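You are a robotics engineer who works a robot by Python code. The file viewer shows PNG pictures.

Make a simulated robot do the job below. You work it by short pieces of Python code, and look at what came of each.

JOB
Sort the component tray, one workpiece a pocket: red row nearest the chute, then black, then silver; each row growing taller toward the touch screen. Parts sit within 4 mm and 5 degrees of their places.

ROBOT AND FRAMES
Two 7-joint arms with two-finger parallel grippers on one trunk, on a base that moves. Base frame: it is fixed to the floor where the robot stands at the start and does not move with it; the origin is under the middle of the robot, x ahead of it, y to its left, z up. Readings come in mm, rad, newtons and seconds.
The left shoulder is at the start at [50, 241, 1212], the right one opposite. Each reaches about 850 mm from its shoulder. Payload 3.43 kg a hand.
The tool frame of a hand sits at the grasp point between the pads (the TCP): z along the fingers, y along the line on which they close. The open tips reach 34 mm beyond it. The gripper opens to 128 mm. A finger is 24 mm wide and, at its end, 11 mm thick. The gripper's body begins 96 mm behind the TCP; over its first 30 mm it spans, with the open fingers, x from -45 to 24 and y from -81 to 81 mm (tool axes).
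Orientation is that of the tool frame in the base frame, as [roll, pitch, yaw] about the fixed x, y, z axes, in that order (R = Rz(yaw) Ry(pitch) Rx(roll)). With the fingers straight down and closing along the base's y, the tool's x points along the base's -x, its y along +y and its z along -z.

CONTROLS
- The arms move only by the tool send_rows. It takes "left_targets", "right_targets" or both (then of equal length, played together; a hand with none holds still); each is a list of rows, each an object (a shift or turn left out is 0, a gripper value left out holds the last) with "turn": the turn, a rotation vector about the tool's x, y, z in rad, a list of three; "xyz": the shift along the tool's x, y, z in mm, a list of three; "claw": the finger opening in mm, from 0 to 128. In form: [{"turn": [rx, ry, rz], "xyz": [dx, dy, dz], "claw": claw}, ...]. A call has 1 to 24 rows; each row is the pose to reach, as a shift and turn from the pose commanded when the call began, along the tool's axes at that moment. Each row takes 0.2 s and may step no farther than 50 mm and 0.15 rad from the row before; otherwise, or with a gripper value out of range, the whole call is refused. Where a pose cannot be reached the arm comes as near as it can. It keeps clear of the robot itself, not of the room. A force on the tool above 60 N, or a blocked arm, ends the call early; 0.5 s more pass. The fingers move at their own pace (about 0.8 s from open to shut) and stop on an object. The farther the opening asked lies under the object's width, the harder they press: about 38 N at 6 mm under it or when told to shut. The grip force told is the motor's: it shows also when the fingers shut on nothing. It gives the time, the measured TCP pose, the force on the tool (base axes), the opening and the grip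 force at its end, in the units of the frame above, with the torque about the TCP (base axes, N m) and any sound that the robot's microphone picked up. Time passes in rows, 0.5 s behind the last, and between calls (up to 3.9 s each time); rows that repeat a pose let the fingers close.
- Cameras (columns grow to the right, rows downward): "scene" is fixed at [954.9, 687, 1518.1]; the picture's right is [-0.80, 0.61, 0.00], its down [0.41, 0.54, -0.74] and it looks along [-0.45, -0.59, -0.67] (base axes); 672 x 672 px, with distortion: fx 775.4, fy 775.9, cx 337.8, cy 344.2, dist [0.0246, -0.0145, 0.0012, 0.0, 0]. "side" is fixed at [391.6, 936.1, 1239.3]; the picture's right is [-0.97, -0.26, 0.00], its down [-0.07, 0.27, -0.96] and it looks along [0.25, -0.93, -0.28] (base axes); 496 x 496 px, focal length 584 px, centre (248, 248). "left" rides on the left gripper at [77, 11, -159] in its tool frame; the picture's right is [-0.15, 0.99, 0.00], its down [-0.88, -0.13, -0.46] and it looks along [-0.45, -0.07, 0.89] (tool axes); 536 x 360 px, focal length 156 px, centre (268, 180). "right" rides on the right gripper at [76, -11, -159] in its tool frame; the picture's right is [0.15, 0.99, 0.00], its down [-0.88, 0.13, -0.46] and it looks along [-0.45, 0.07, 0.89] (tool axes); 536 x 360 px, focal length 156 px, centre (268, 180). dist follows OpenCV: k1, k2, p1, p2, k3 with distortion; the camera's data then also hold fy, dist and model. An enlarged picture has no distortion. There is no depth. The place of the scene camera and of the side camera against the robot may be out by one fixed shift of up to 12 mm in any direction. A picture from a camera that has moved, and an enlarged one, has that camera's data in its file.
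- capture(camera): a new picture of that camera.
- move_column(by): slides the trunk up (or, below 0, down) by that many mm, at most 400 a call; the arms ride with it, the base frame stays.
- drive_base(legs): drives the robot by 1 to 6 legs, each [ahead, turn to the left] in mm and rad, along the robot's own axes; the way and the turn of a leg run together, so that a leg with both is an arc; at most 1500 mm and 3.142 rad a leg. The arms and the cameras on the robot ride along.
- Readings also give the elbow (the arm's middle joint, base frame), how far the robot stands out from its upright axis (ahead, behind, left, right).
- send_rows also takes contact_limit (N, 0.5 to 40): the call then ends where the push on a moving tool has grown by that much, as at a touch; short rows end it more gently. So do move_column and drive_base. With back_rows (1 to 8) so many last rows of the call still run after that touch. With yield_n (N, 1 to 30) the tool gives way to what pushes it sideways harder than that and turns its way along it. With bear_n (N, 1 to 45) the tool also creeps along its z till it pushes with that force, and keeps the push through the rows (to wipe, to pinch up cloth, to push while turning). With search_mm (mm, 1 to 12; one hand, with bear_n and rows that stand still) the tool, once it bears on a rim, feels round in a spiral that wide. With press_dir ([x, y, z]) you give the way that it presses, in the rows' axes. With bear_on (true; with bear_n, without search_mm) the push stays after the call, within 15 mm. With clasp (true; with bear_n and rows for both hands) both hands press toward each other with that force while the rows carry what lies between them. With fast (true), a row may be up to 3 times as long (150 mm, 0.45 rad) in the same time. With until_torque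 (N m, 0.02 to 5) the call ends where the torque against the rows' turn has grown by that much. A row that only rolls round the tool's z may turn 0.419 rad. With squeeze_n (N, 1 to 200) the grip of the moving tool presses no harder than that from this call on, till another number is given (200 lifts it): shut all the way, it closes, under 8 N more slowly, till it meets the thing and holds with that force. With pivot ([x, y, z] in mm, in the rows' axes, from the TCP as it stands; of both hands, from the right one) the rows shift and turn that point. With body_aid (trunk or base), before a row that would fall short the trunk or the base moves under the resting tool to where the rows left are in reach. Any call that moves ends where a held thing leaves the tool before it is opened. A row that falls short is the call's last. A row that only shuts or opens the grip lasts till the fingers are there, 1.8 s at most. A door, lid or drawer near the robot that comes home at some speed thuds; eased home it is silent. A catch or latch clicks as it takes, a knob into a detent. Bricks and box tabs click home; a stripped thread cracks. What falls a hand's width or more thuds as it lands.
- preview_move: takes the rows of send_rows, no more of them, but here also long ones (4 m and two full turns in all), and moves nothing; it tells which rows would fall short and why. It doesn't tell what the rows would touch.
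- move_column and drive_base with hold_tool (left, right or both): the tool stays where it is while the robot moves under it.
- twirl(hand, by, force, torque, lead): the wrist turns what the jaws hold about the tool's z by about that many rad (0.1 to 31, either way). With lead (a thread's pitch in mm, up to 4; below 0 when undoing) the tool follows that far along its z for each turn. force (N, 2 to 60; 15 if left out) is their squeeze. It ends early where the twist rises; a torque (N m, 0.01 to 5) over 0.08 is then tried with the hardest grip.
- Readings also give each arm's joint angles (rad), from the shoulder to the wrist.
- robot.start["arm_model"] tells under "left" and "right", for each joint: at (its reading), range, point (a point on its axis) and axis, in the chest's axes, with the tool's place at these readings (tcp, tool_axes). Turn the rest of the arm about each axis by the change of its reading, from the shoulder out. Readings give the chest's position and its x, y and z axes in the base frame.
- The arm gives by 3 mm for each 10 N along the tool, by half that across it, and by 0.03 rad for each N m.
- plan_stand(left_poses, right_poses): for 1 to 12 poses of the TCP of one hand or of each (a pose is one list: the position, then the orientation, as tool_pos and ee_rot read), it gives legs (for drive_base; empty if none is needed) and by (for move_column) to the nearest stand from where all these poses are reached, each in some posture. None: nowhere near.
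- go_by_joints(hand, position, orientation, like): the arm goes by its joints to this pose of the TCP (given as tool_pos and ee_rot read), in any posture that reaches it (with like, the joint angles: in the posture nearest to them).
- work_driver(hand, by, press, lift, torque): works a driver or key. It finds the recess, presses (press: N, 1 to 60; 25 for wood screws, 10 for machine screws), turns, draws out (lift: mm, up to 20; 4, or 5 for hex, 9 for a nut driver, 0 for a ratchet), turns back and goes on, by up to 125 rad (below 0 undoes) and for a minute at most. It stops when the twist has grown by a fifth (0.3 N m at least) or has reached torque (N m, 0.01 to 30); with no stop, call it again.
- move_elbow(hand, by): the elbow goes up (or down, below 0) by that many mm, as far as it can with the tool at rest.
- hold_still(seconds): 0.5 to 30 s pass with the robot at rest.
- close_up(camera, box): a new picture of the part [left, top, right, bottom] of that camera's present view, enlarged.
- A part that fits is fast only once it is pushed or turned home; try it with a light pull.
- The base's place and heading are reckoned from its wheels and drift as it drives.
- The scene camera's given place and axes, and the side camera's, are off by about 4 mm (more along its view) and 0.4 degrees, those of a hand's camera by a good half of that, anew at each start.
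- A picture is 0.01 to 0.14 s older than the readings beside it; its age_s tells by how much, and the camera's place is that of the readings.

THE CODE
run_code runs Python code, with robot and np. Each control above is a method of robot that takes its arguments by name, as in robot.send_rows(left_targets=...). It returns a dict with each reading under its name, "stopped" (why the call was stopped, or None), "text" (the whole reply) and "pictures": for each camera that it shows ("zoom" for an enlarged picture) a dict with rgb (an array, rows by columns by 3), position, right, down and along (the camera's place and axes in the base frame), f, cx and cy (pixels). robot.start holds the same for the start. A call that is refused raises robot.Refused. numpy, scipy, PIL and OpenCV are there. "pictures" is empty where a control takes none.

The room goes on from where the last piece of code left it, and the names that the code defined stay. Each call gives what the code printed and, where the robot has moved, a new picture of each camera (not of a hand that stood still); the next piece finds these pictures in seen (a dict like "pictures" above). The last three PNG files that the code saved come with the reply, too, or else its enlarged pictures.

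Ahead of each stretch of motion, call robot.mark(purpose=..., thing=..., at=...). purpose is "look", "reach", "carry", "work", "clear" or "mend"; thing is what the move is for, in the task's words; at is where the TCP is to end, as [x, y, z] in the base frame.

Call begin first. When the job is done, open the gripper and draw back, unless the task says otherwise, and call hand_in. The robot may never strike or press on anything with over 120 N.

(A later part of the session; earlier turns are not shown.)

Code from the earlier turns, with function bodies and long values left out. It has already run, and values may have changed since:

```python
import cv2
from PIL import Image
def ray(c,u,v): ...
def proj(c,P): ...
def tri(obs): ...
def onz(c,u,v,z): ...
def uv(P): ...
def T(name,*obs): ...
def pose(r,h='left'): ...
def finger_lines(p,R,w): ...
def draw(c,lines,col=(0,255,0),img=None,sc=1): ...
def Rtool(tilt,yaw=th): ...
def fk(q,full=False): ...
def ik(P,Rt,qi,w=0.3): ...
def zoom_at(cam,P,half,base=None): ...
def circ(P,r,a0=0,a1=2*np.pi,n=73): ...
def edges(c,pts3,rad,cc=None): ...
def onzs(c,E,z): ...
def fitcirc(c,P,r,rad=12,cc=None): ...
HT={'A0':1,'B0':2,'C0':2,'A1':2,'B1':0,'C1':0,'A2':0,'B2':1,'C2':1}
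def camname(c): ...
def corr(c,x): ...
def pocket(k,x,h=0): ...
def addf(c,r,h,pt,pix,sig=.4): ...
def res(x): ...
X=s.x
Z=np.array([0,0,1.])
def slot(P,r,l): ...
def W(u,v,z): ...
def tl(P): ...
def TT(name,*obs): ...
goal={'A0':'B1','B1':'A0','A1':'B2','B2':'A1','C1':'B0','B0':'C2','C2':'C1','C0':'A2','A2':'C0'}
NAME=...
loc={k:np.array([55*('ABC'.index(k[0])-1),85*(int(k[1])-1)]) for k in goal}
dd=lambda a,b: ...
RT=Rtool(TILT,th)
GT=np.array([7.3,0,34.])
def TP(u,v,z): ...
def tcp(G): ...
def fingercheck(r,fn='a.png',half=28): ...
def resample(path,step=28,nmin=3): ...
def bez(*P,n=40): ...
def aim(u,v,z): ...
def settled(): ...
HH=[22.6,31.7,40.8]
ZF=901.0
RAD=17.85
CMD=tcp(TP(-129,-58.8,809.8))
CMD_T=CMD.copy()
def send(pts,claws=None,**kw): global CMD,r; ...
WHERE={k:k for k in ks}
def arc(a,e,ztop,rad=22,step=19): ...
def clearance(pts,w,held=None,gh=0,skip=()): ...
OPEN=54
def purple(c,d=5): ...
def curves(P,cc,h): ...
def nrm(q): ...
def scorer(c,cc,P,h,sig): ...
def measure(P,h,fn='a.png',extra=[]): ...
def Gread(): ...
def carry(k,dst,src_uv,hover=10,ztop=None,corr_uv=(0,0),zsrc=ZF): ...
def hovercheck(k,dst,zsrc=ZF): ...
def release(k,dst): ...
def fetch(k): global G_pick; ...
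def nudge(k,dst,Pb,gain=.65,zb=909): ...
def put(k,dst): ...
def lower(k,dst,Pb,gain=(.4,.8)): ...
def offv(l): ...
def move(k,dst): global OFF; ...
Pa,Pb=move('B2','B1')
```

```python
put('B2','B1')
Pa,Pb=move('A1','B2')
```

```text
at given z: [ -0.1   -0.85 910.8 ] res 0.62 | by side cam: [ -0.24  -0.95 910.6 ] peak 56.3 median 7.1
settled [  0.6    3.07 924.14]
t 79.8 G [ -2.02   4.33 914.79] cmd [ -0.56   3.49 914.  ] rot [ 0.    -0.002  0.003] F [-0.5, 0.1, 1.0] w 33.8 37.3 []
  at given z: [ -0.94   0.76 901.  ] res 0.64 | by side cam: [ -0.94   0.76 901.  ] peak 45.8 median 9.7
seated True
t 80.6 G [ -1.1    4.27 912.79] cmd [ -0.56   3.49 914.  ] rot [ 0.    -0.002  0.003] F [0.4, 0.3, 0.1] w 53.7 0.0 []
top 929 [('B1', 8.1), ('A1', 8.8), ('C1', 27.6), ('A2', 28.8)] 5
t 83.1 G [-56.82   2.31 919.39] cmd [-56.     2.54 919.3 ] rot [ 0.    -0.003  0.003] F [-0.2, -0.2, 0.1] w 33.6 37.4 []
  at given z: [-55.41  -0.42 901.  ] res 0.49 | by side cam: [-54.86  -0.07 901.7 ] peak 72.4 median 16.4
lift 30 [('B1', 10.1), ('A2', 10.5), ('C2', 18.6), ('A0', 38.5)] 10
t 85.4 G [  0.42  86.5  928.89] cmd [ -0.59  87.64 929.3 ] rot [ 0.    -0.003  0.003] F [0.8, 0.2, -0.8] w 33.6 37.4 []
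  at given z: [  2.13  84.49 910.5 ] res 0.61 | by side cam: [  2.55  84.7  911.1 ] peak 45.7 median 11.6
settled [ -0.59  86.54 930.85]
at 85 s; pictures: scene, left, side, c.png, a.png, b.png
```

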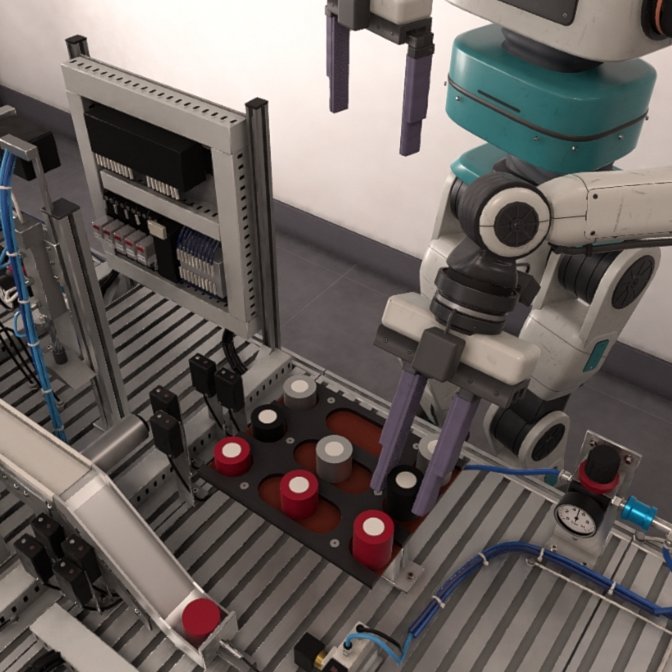

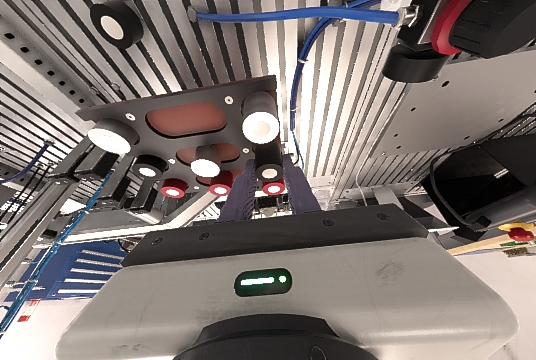

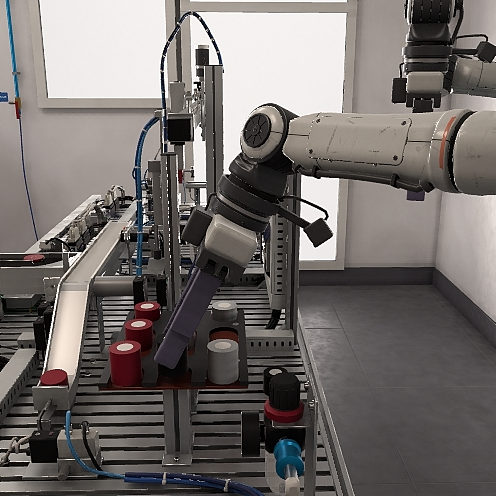

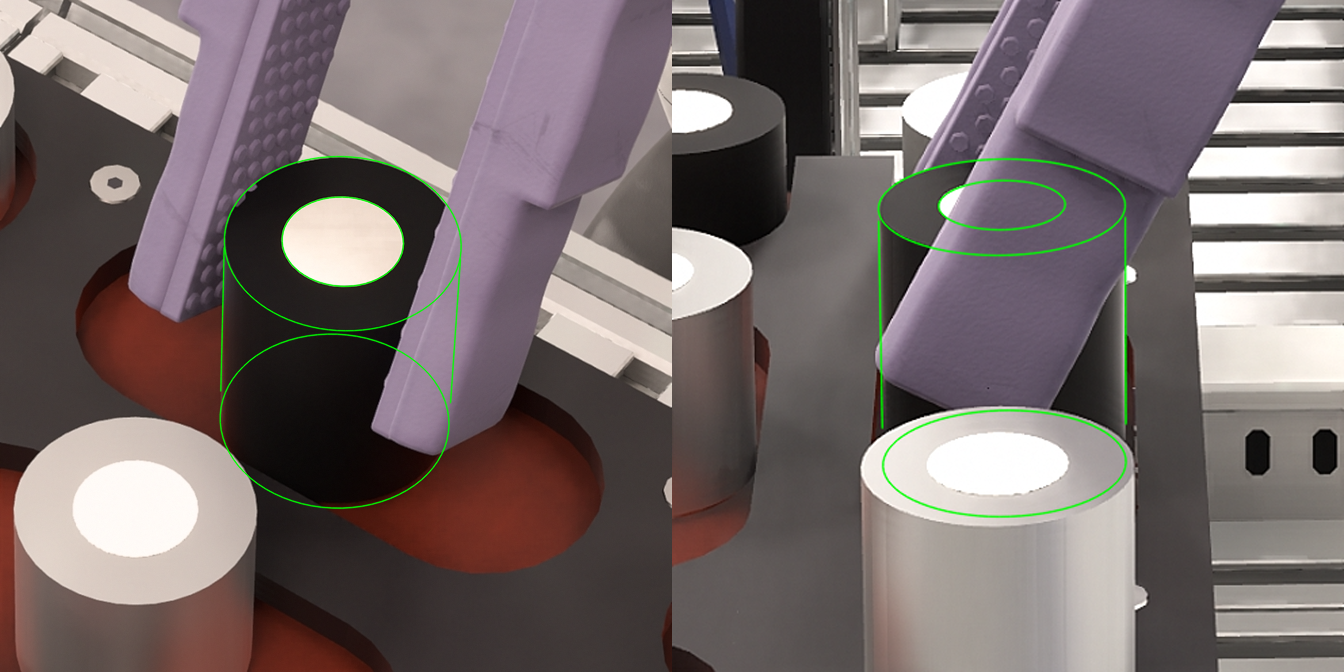

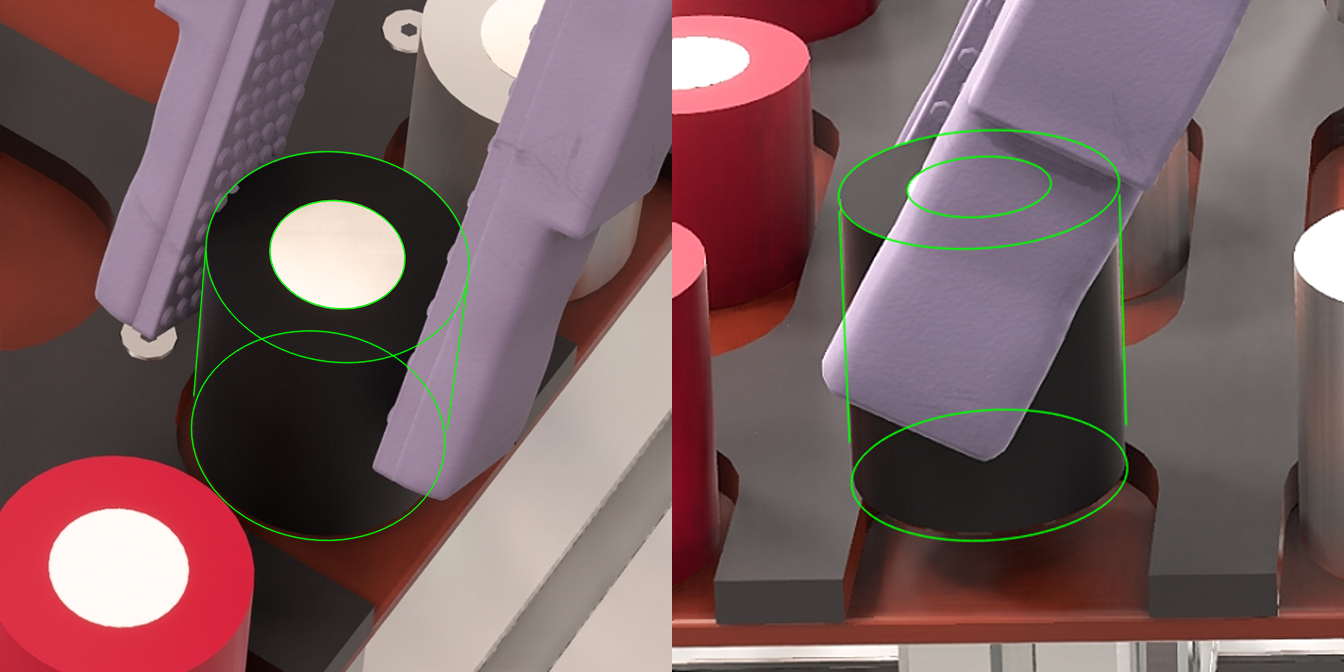

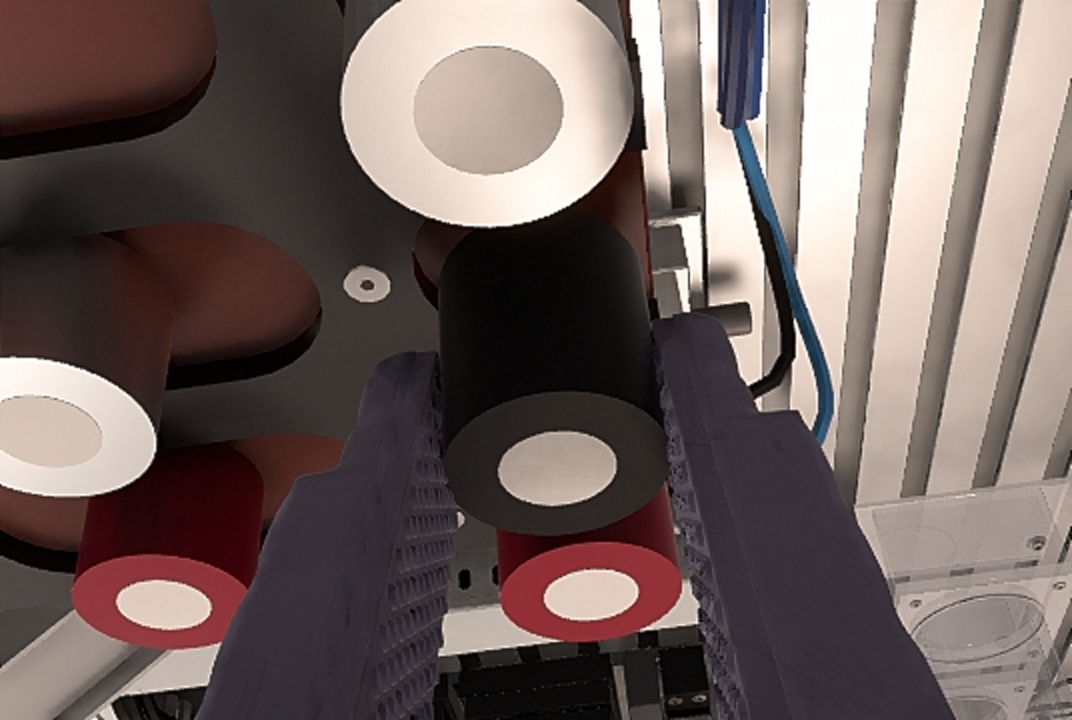

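```python
Pa,Pb=nudge('A1','B2',Pb,gain=.7)
```

```text
t 86.1 G [ -0.84  87.51 926.39] cmd [ -2.37  87.85 927.2 ] rot [ 0.    -0.003  0.003] F [0.3, -0.1, -0.8] w 33.6 37.5 []
  at given z: [  0.65  85.95 908.  ] res 0.62 | by side cam: [  0.65  85.95 908.  ] peak 42.9 median 7.6
settled [ -1.14  88.34 927.45]
at 86 s; pictures: scene, left, side, a.png, b.png
```

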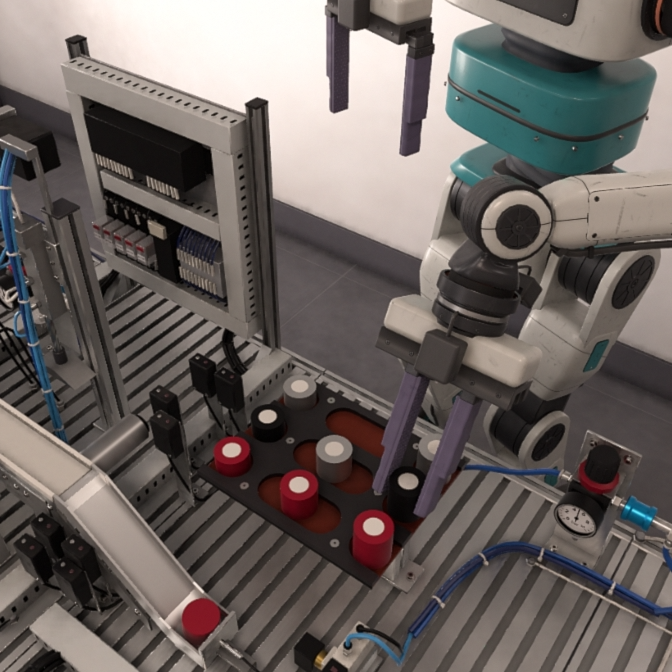

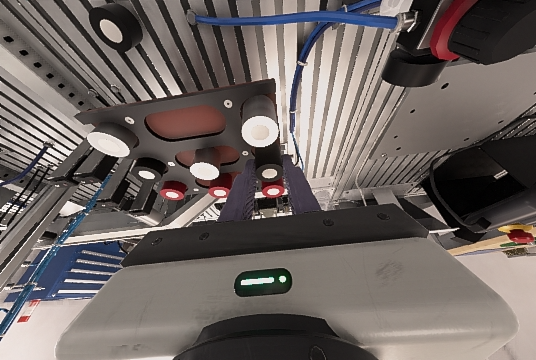

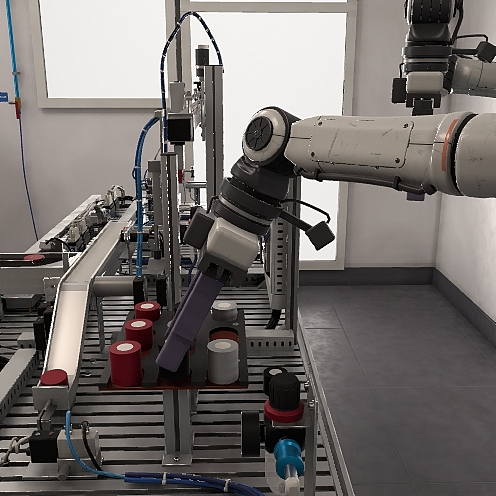

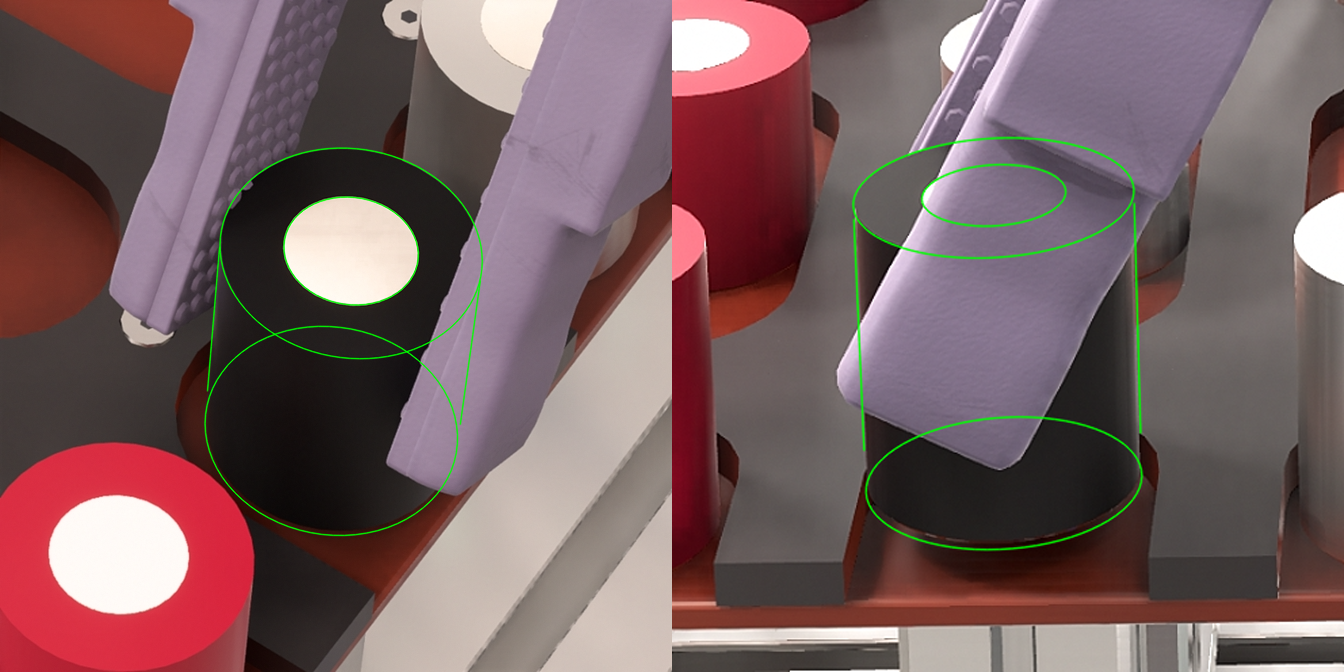

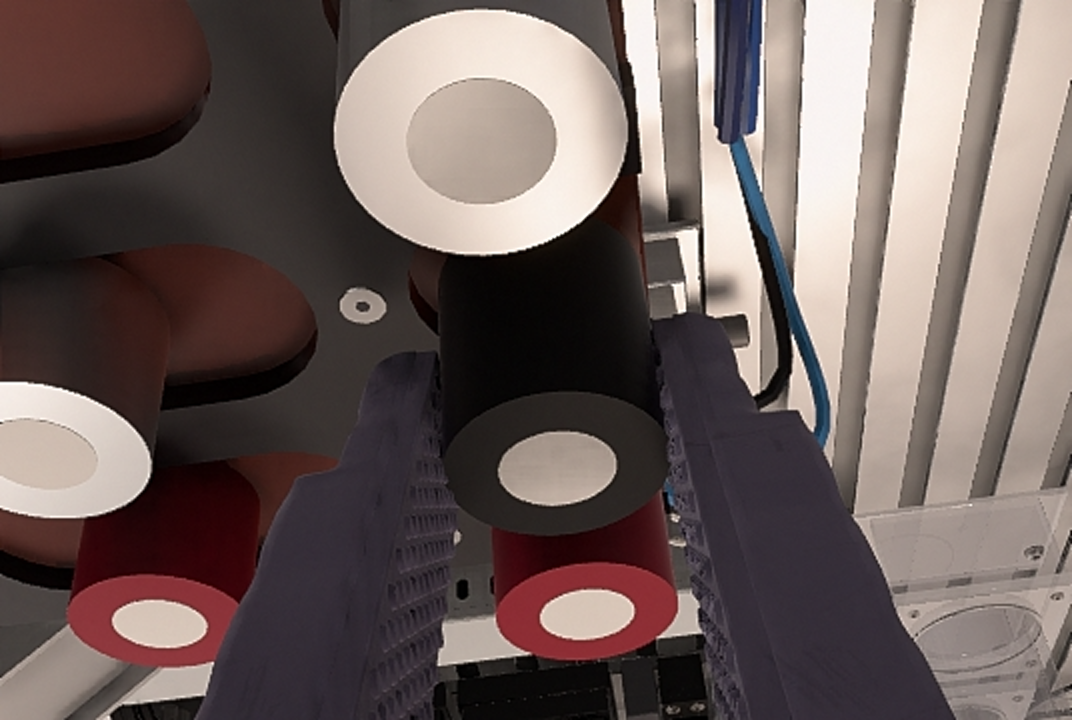

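```python
put('A1','B2')
Pa,Pb=move('B2','A1')
```

```text
at given z: [  0.65  85.95 908.  ] res 0.62 | by side cam: [  0.65  85.95 908.  ] peak 42.1 median 7.4
settled [ -1.14  88.34 927.45]
t 87.4 G [ -2.73  87.14 919.09] cmd [ -2.63  87.09 919.5 ] rot [ 0.    -0.003  0.003] F [0.8, 0.0, 0.0] w 33.6 37.7 []
  at given z: [ -0.07  84.48 901.  ] res 0.58 | by side cam: [ -0.14  84.44 900.9 ] peak 47.1 median 10.4
seated True
t 88.2 G [ -2.7   87.23 919.09] cmd [ -2.63  87.09 919.5 ] rot [ 0.    -0.003  0.003] F [-0.6, 0.6, -0.2] w 53.4 0.0 []
top 968 [('B2', 7.1), ('B1', 8.1), ('A2', 25.5), ('C1', 28.2)] 10
t 91.2 G [ -2.51   2.7  914.79] cmd [ -1.    3.2 914.3] rot [ 0.    -0.003  0.003] F [-0.6, 1.0, 0.0] w 33.8 24.3 []
  at given z: [ -0.95  -0.51 901.  ] res 0.68 | by side cam: [ -0.88  -0.46 901.1 ] peak 46.7 median 9.9
lift 30 [('C1', 19.0), ('A0', 38.4), ('B2', 38.5), ('B0', 38.5)] 7
t 92.9 G [-54.88   2.15 924.69] cmd [-55.05   3.05 924.3 ] rot [ 0.    -0.003  0.003] F [0.3, -1.0, -0.3] w 33.6 37.6 []
  at given z: [-55.21  -0.36 910.9 ] res 0.53 | by side cam: [-54.66  -0.01 911.6 ] peak 54.7 median 12.1
settled [-56.27   3.07 926.5 ]
at 93 s; pictures: scene, left, side, c.png, a.png, b.png
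```

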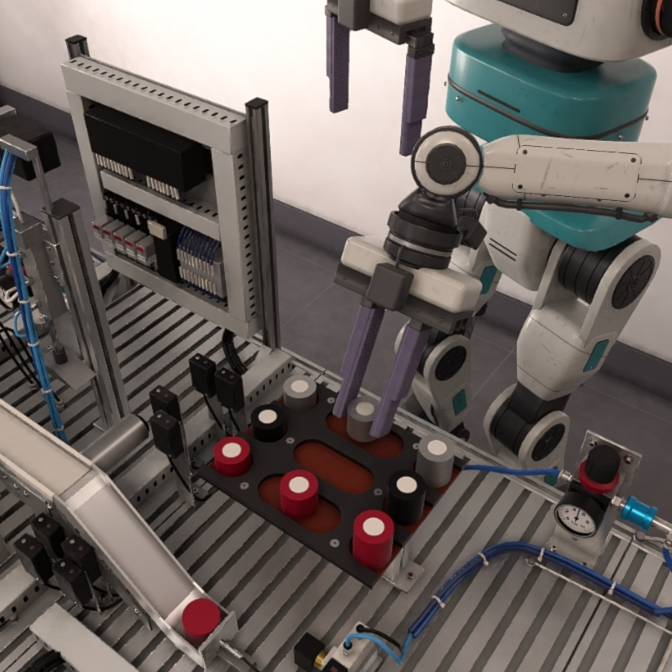

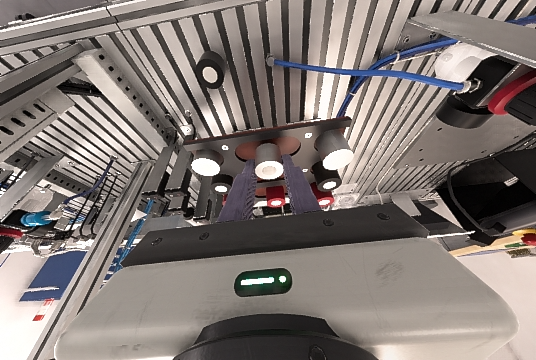

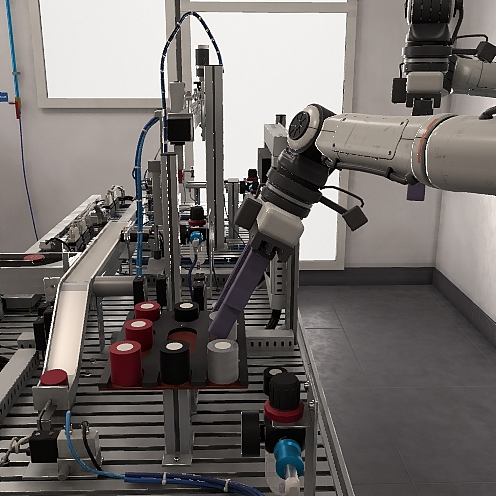

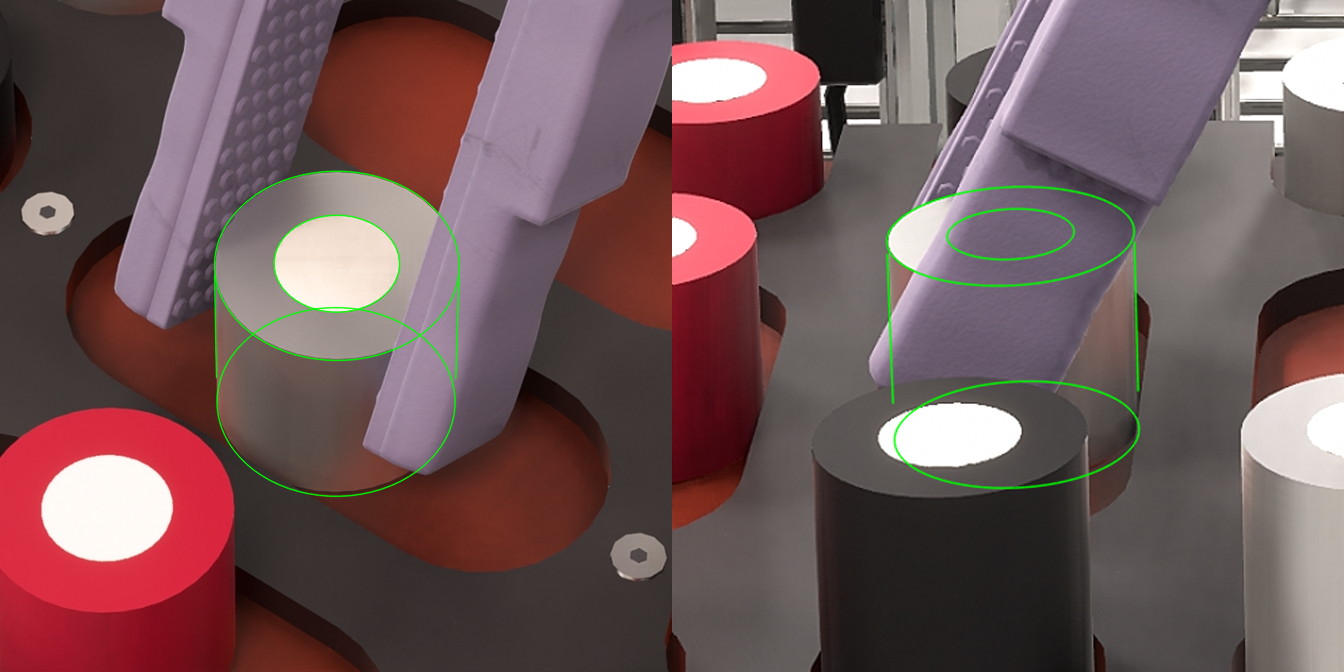

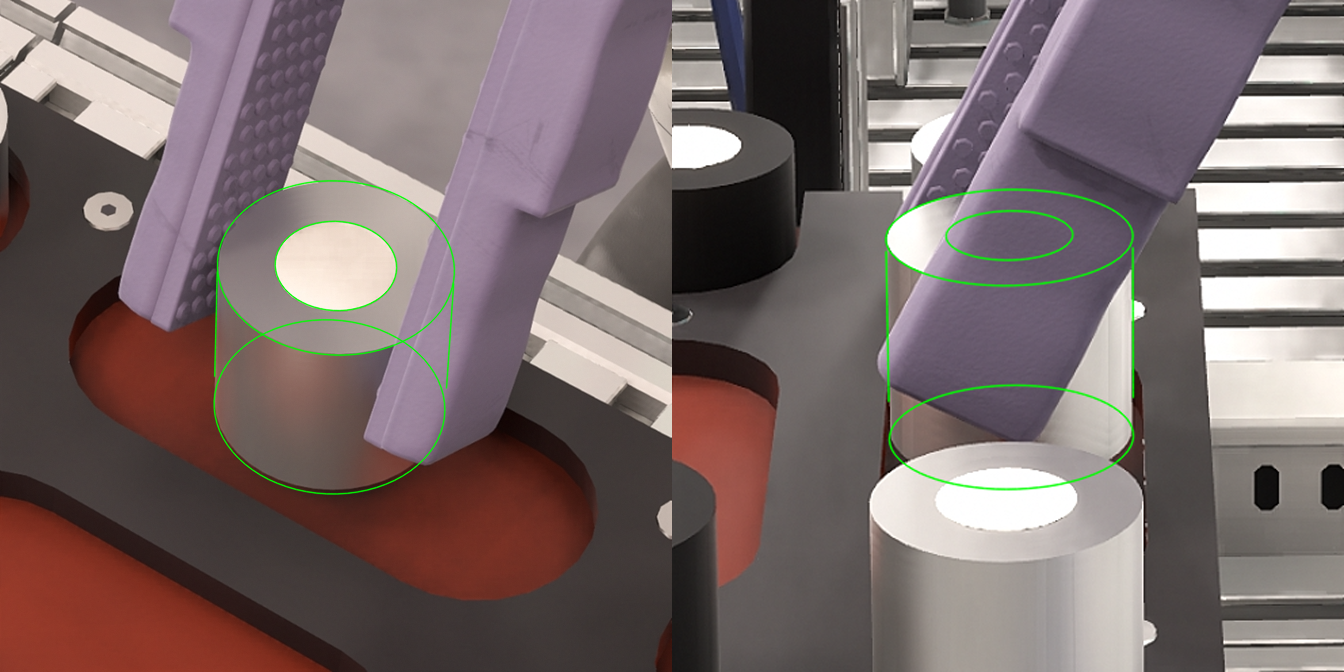

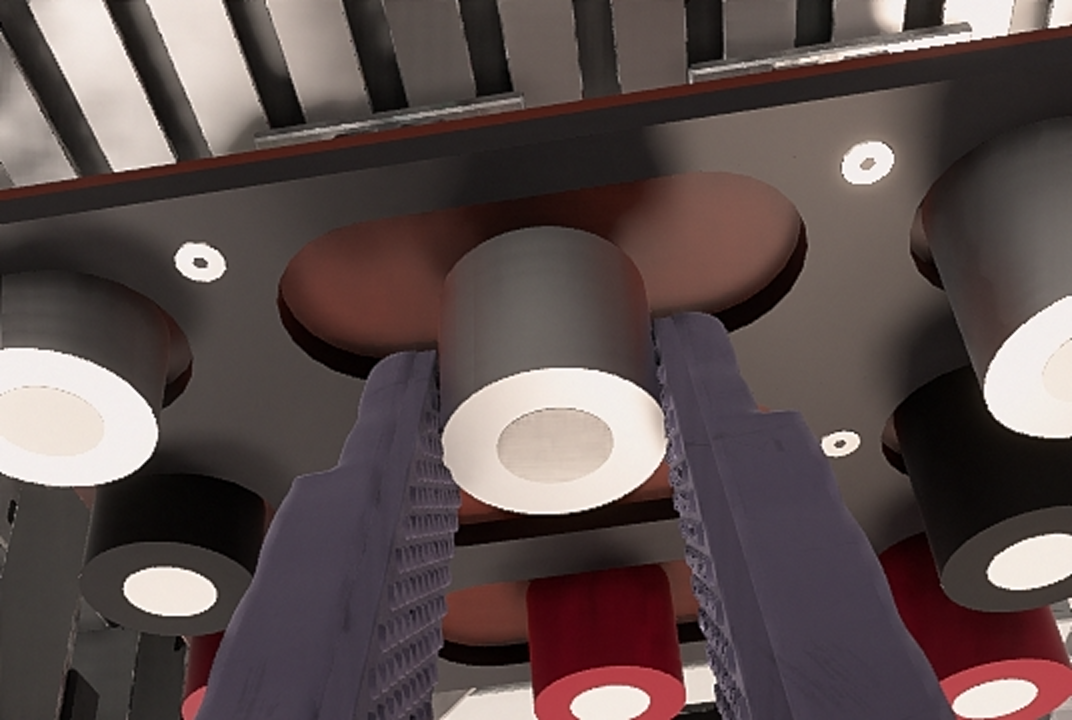

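```python
put('B2','A1')
e=CMD_T+Z*1.5
C=lambda u,v,z: tcp(TP(u,v,z))
path=bez(CMD,C(-75,3,928),C(-100,2,930),C(-116,-14,922))+bez(C(-116,-14,922),C(-129,-29,914),C(-129,-58.8,900),C(-129,-58.8,860))+[e+Z*2]
pts=resample(path,18)+[e];cl=clearance(pts,OPEN);print(cl,len(pts));assert cl[0][1]>6
robot.mark(purpose='reach',thing=NAME['A0'],at=[float(a) for a in e])
send(pts+[e],[None]*len(pts)+[28]);G_pick=Gread()
p,R,c=settled();hl=zoom_at('left',p+R@GT,45,c);Image.fromarray(draw(hl,[],sc=2)).save('c.png')
```

```text
at given z: [-55.21  -0.36 910.9 ] res 0.55 | by side cam: [-54.66  -0.01 911.6 ] peak 54.9 median 12.0
settled [-56.27   3.07 926.5 ]
t 93.9 G [-54.63   3.33 915.39] cmd [-55.19   3.06 913.  ] rot [ 0.    -0.003  0.003] F [-0.1, 1.1, 1.4] w 33.6 37.4 []
  at given z: [-54.1    0.26 901.  ] res 0.81 | by side cam: [-54.1    0.26 901.  ] peak 59.1 median 13.4
seated True
t 94.7 G [-55.25   3.72 913.09] cmd [-55.19   3.06 913.  ] rot [ 0.    -0.003  0.003] F [0.3, -0.6, -0.9] w 53.8 0.1 []
[('A1', 7.7), ('T', 9.0), ('A0', 28.5), ('A2', 29.2)] 13
t 98.3 G [-129.32  -58.3   813.59] cmd [-129.   -58.8  811.3] rot [-0.005  0.001  0.003] F [0.8, 0.4, -0.1] w 33.8 22.3 []
at 98 s; pictures: scene, left, side, b.png, d.png, c.png
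```

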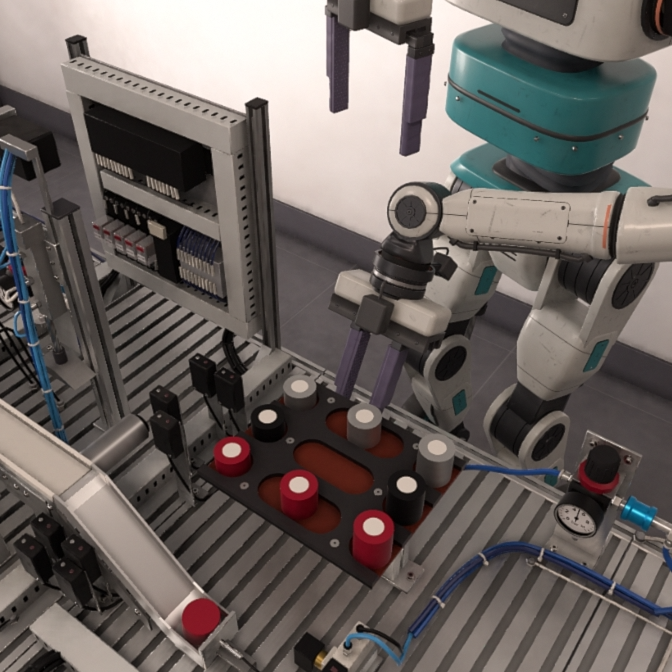

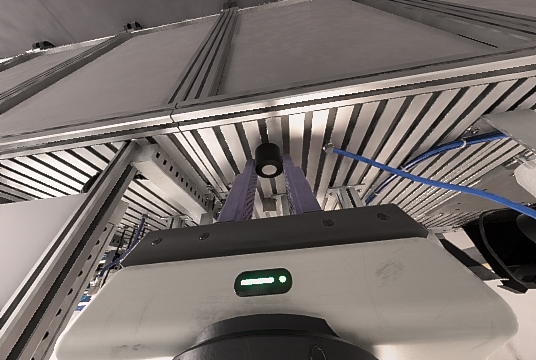

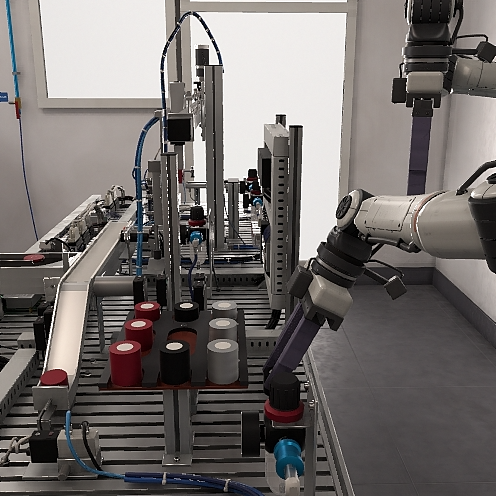

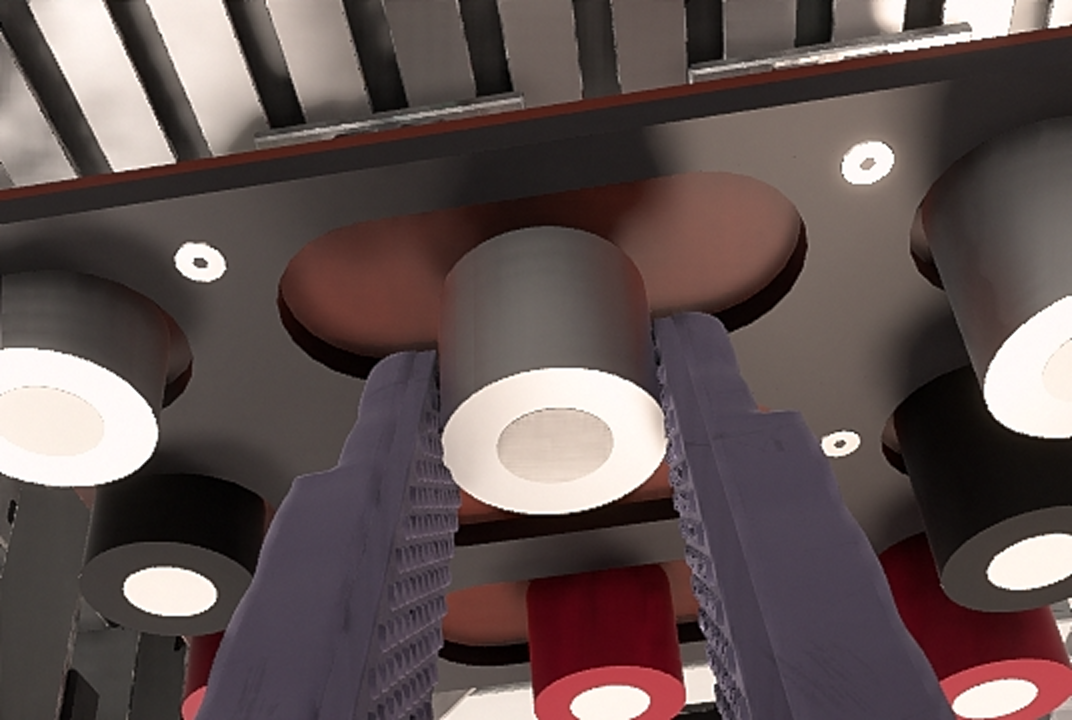

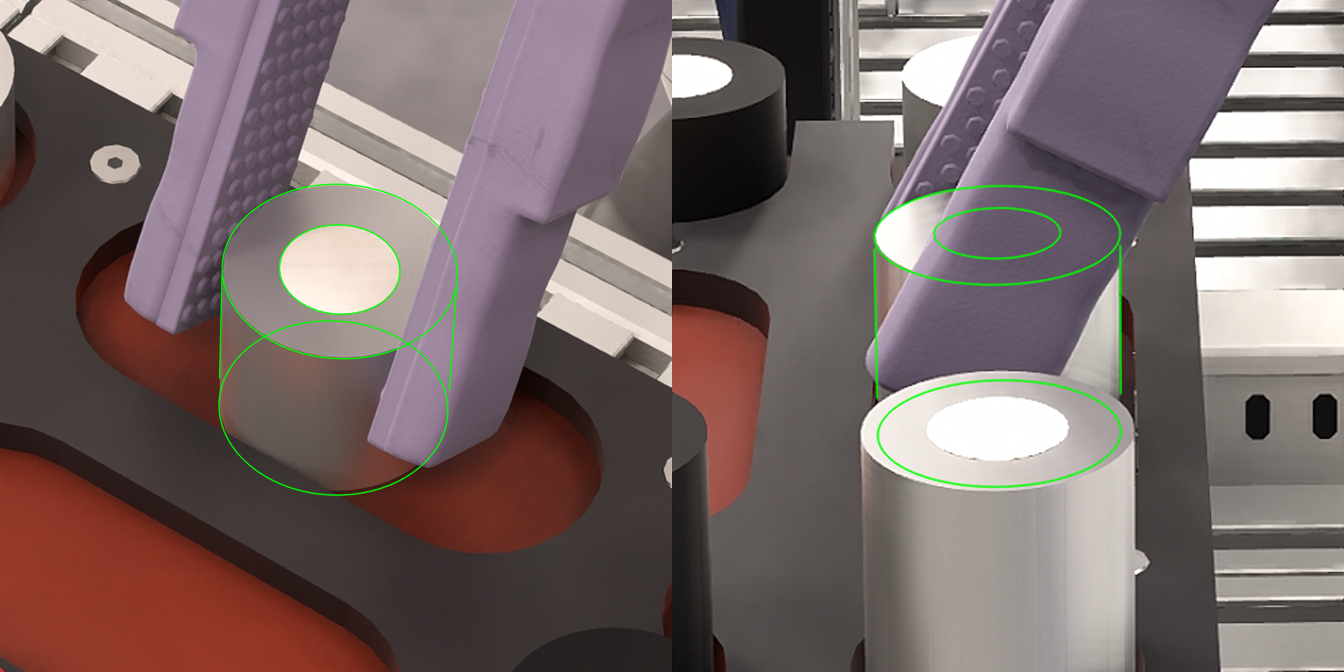

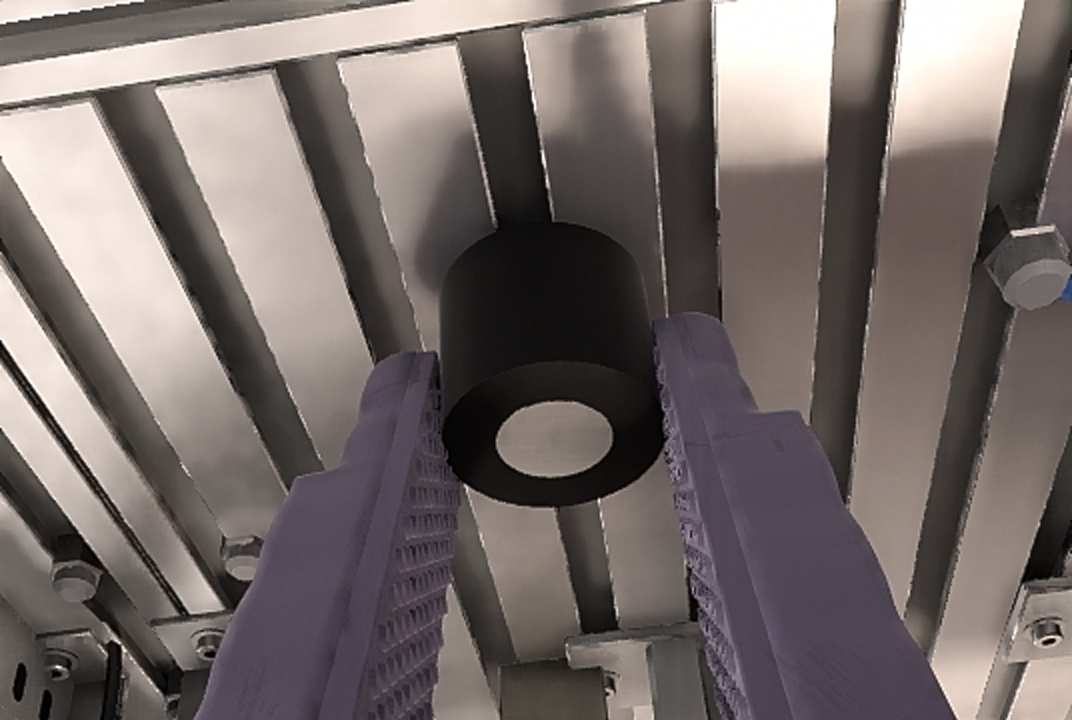

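```python
ZS=798.2;gh=G_pick[2]-ZS
e=C(-1.0,3.2,ZF+gh+10)
pts=[CMD+Z*4]+arc(CMD+Z*4,e+Z*1.5,964,rad=22,step=20)+[e];cl=clearance(pts,35,'A0',gh);print(cl,len(pts));assert cl[0][1]>9
robot.mark(purpose='carry',thing=NAME['A0'],at=[float(a) for a in e-Z*10])
send(pts)
Pa,Pb=hovercheck('A0','B1',ZS)
```

```text
[('A1', 12.0), ('C1', 19.0), ('A0', 29.2), ('B2', 38.5)] 18
t 102.3 G [ -0.84   3.04 926.89] cmd [ -1.     3.2  926.39] rot [ 0.001 -0.001  0.   ] F [0.5, 0.3, -0.5] w 33.5 37.4 []
  at given z: [  0.04  -0.51 911.5 ] res 0.42 | by side cam: [  0.18  -0.41 911.7 ] peak 27.9 median 11.7
settled [ -0.81   3.08 927.63]
at 102 s; pictures: scene, left, side, a.png, b.png
```

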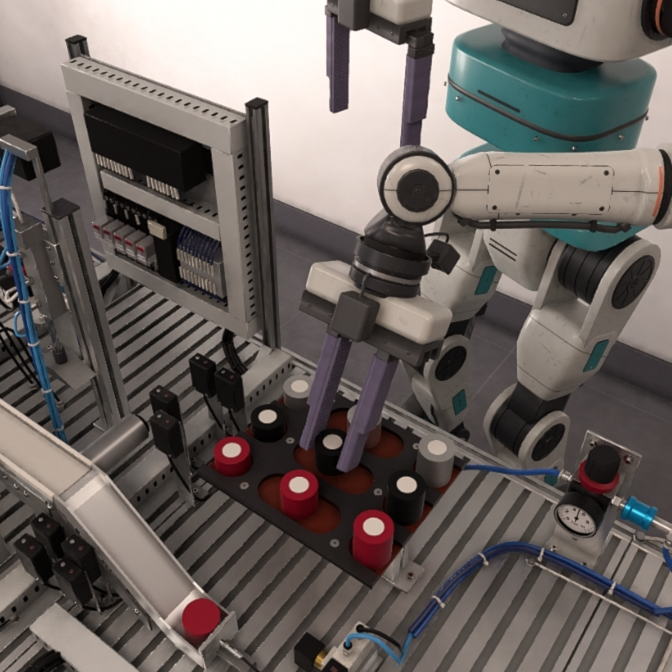

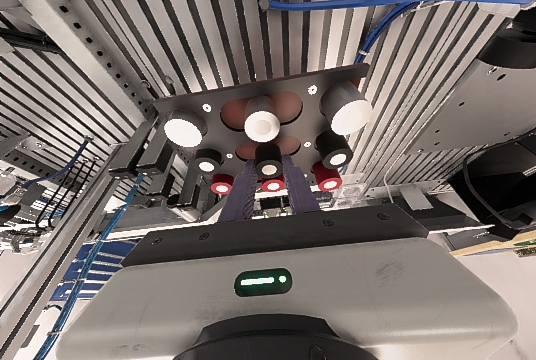

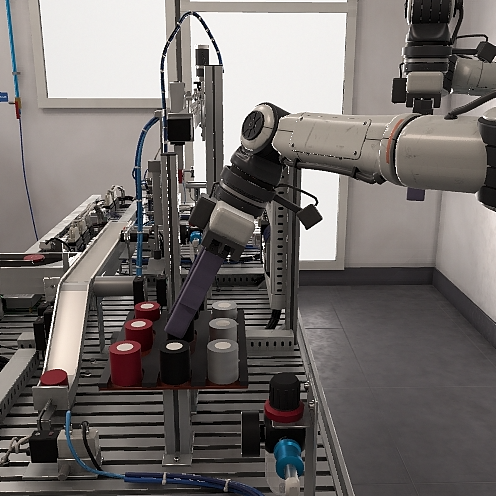

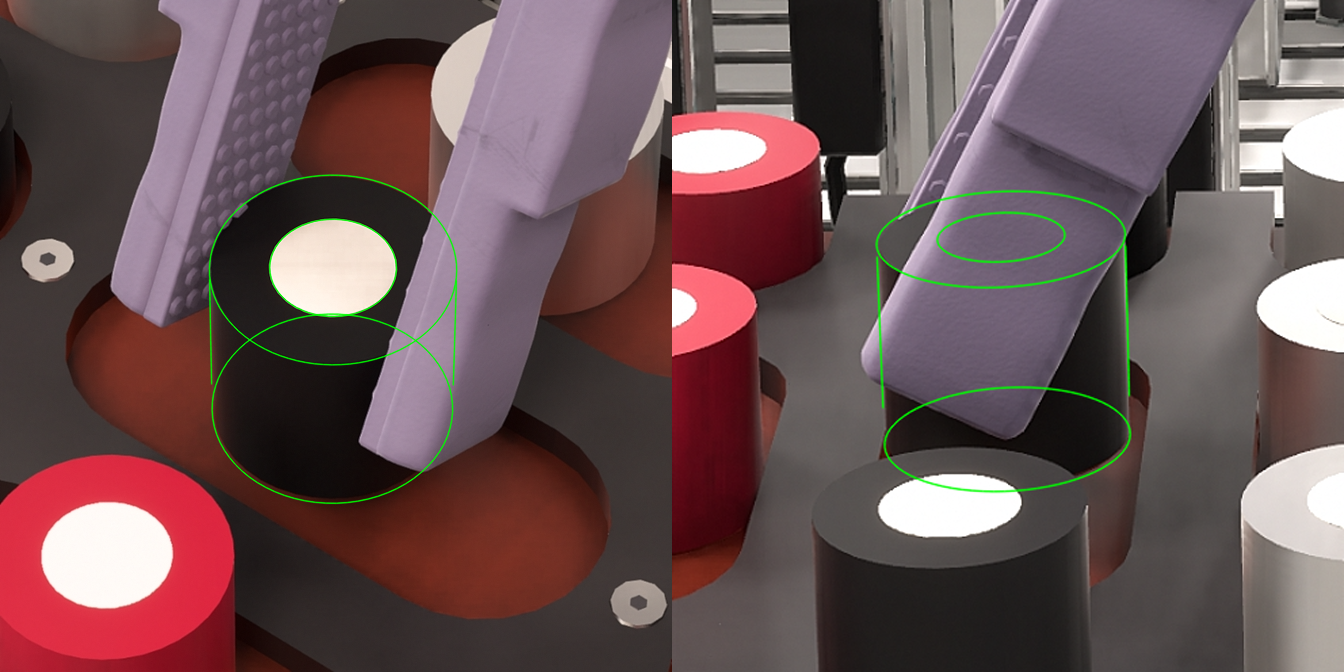

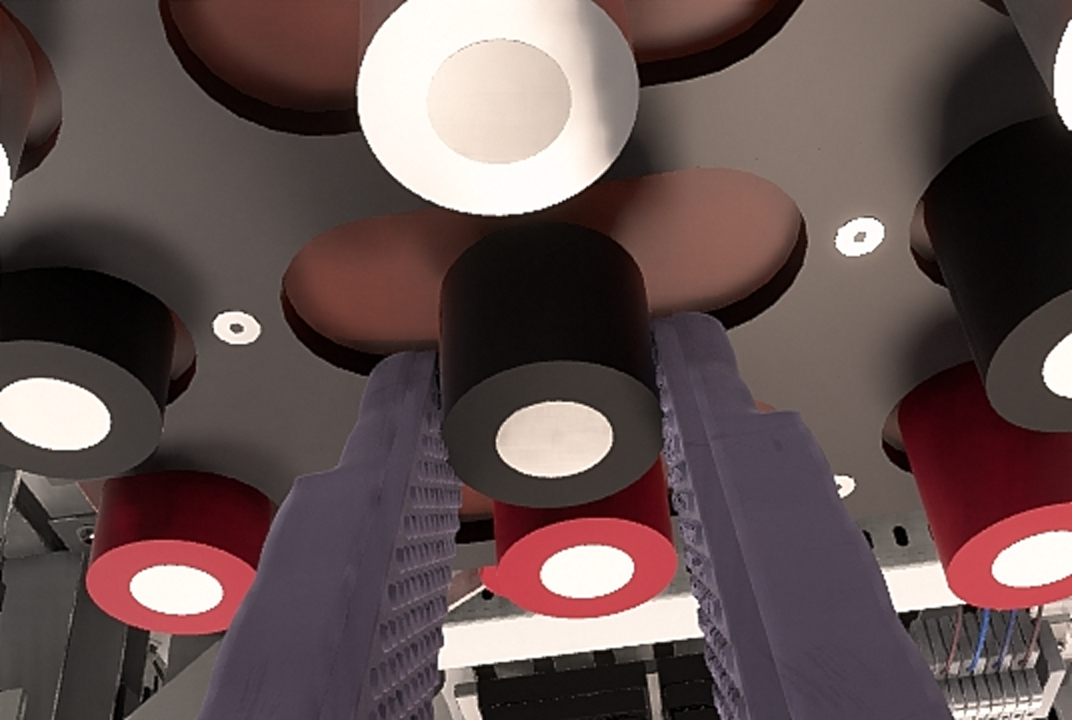

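```python
put('A0','B1')
e=C(-110,0,1065)
robot.mark(purpose='clear',thing='component tray',at=[float(a) for a in e])
pts=resample(bez(CMD,CMD+Z*80,e),24)
send(pts,[128 if tl(q+RT@GT)[2]>975 else None for q in pts])
ims=[]
for k,l in sorted(WHERE.items(),key=lambda a:a[1]):
    print(l,NAME[k],goal[k]==l,loc[l]);measure(TP(*loc[l],ZF+HH[HT[k]]),HH[HT[k]],fn=None)
f1=robot.close_up(camera='scene',box=[190,340,480,630])['pictures']['zoom'];f2=robot.close_up(camera='side',box=[90,260,270,440])['pictures']['zoom']
Lf=[circ(TP(*loc[l],ZF+HH[HT[k]]),RAD) for k,l in WHERE.items()]
Image.fromarray(np.hstack([draw(corr(f1,X),Lf),cv2.resize(draw(corr(f2,X),Lf),(672,672))])).save('e.png')
```

```text
at given z: [  0.04  -0.51 911.5 ] res 0.5 | by side cam: [  0.18  -0.41 911.7 ] peak 28.1 median 11.8
settled [ -0.81   3.08 927.63]
t 103.5 G [ -1.24   2.43 916.49] cmd [ -1.07   3.53 914.99] rot [ 0.002 -0.001  0.002] F [0.0, 0.0, 1.2] w 33.5 37.1 []
  at given z: [  0.55  -0.25 901.  ] res 0.52 | by side cam: [  0.55  -0.25 901.  ] peak 26.6 median 8.2
seated True
t 104.3 G [ -1.     2.88 915.49] cmd [ -1.07   3.53 914.99] rot [0.    0.001 0.   ] F [0.1, 0.6, -0.6] w 54.1 0.0 []
t 106.6 G [-108.87   -0.64 1066.59] cmd [-110.    0. 1065.] rot [ 0.001 -0.004 -0.   ] F [0.1, 0.6, 0.4] w 128.0 0.0 []
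A0 short silver workpiece True [-55 -85]
  at given z: [-55.29 -85.15 901.  ] res 0.62 | by side cam: [-55.13 -85.03 901.2 ] peak 126.7 median 34.4
A1 middle silver workpiece True [-55   0]
  at given z: [-54.29   0.13 901.  ] res 0.66 | by side cam: [-54.14   0.23 901.2 ] peak 188.9 median 23.3
A2 tall silver workpiece True [-55  85]
  at given z: [-55.22  84.13 901.  ] res 0.72 | by side cam: [-55.15  84.17 901.1 ] peak 169.6 median 20.6
B0 short black workpiece True [  0 -85]
  at given z: [ -1.11 -84.76 901.  ] res 0.84 | by side cam: [ -1.05 -84.69 901.1 ] peak 247.0 median 45.0
B1 middle black workpiece True [0 0]
  at given z: [  0.66  -0.16 901.  ] res 0.81 | by side cam: [  0.66  -0.16 901.  ] peak 219.9 median 24.8
B2 tall black workpiece True [ 0 85]
  at given z: [ -0.06  84.47 901.  ] res 0.9 | by side cam: [ -0.06  84.47 901.  ] peak 201.9 median 24.5
C0 short red workpiece True [ 55 -85]
  at given z: [ 54.53 -84.57 901.  ] res 0.58 | by side cam: [ 54.53 -84.57 901.  ] peak 233.0 median 41.9
C1 middle red workpiece True [55  0]
  at given z: [ 53.71  -0.15 901.  ] res 0.58 | by side cam: [ 53.71  -0.15 901.  ] peak 221.6 median 24.1
C2 tall red workpiece True [55 85]
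  at given z: [ 55.81  85.35 901.  ] res 0.71 | by side cam: [ 55.75  85.32 900.9 ] peak 195.1 median 21.8
at 107 s; pictures: scene, left, side, b.png, d.png, e.png
```

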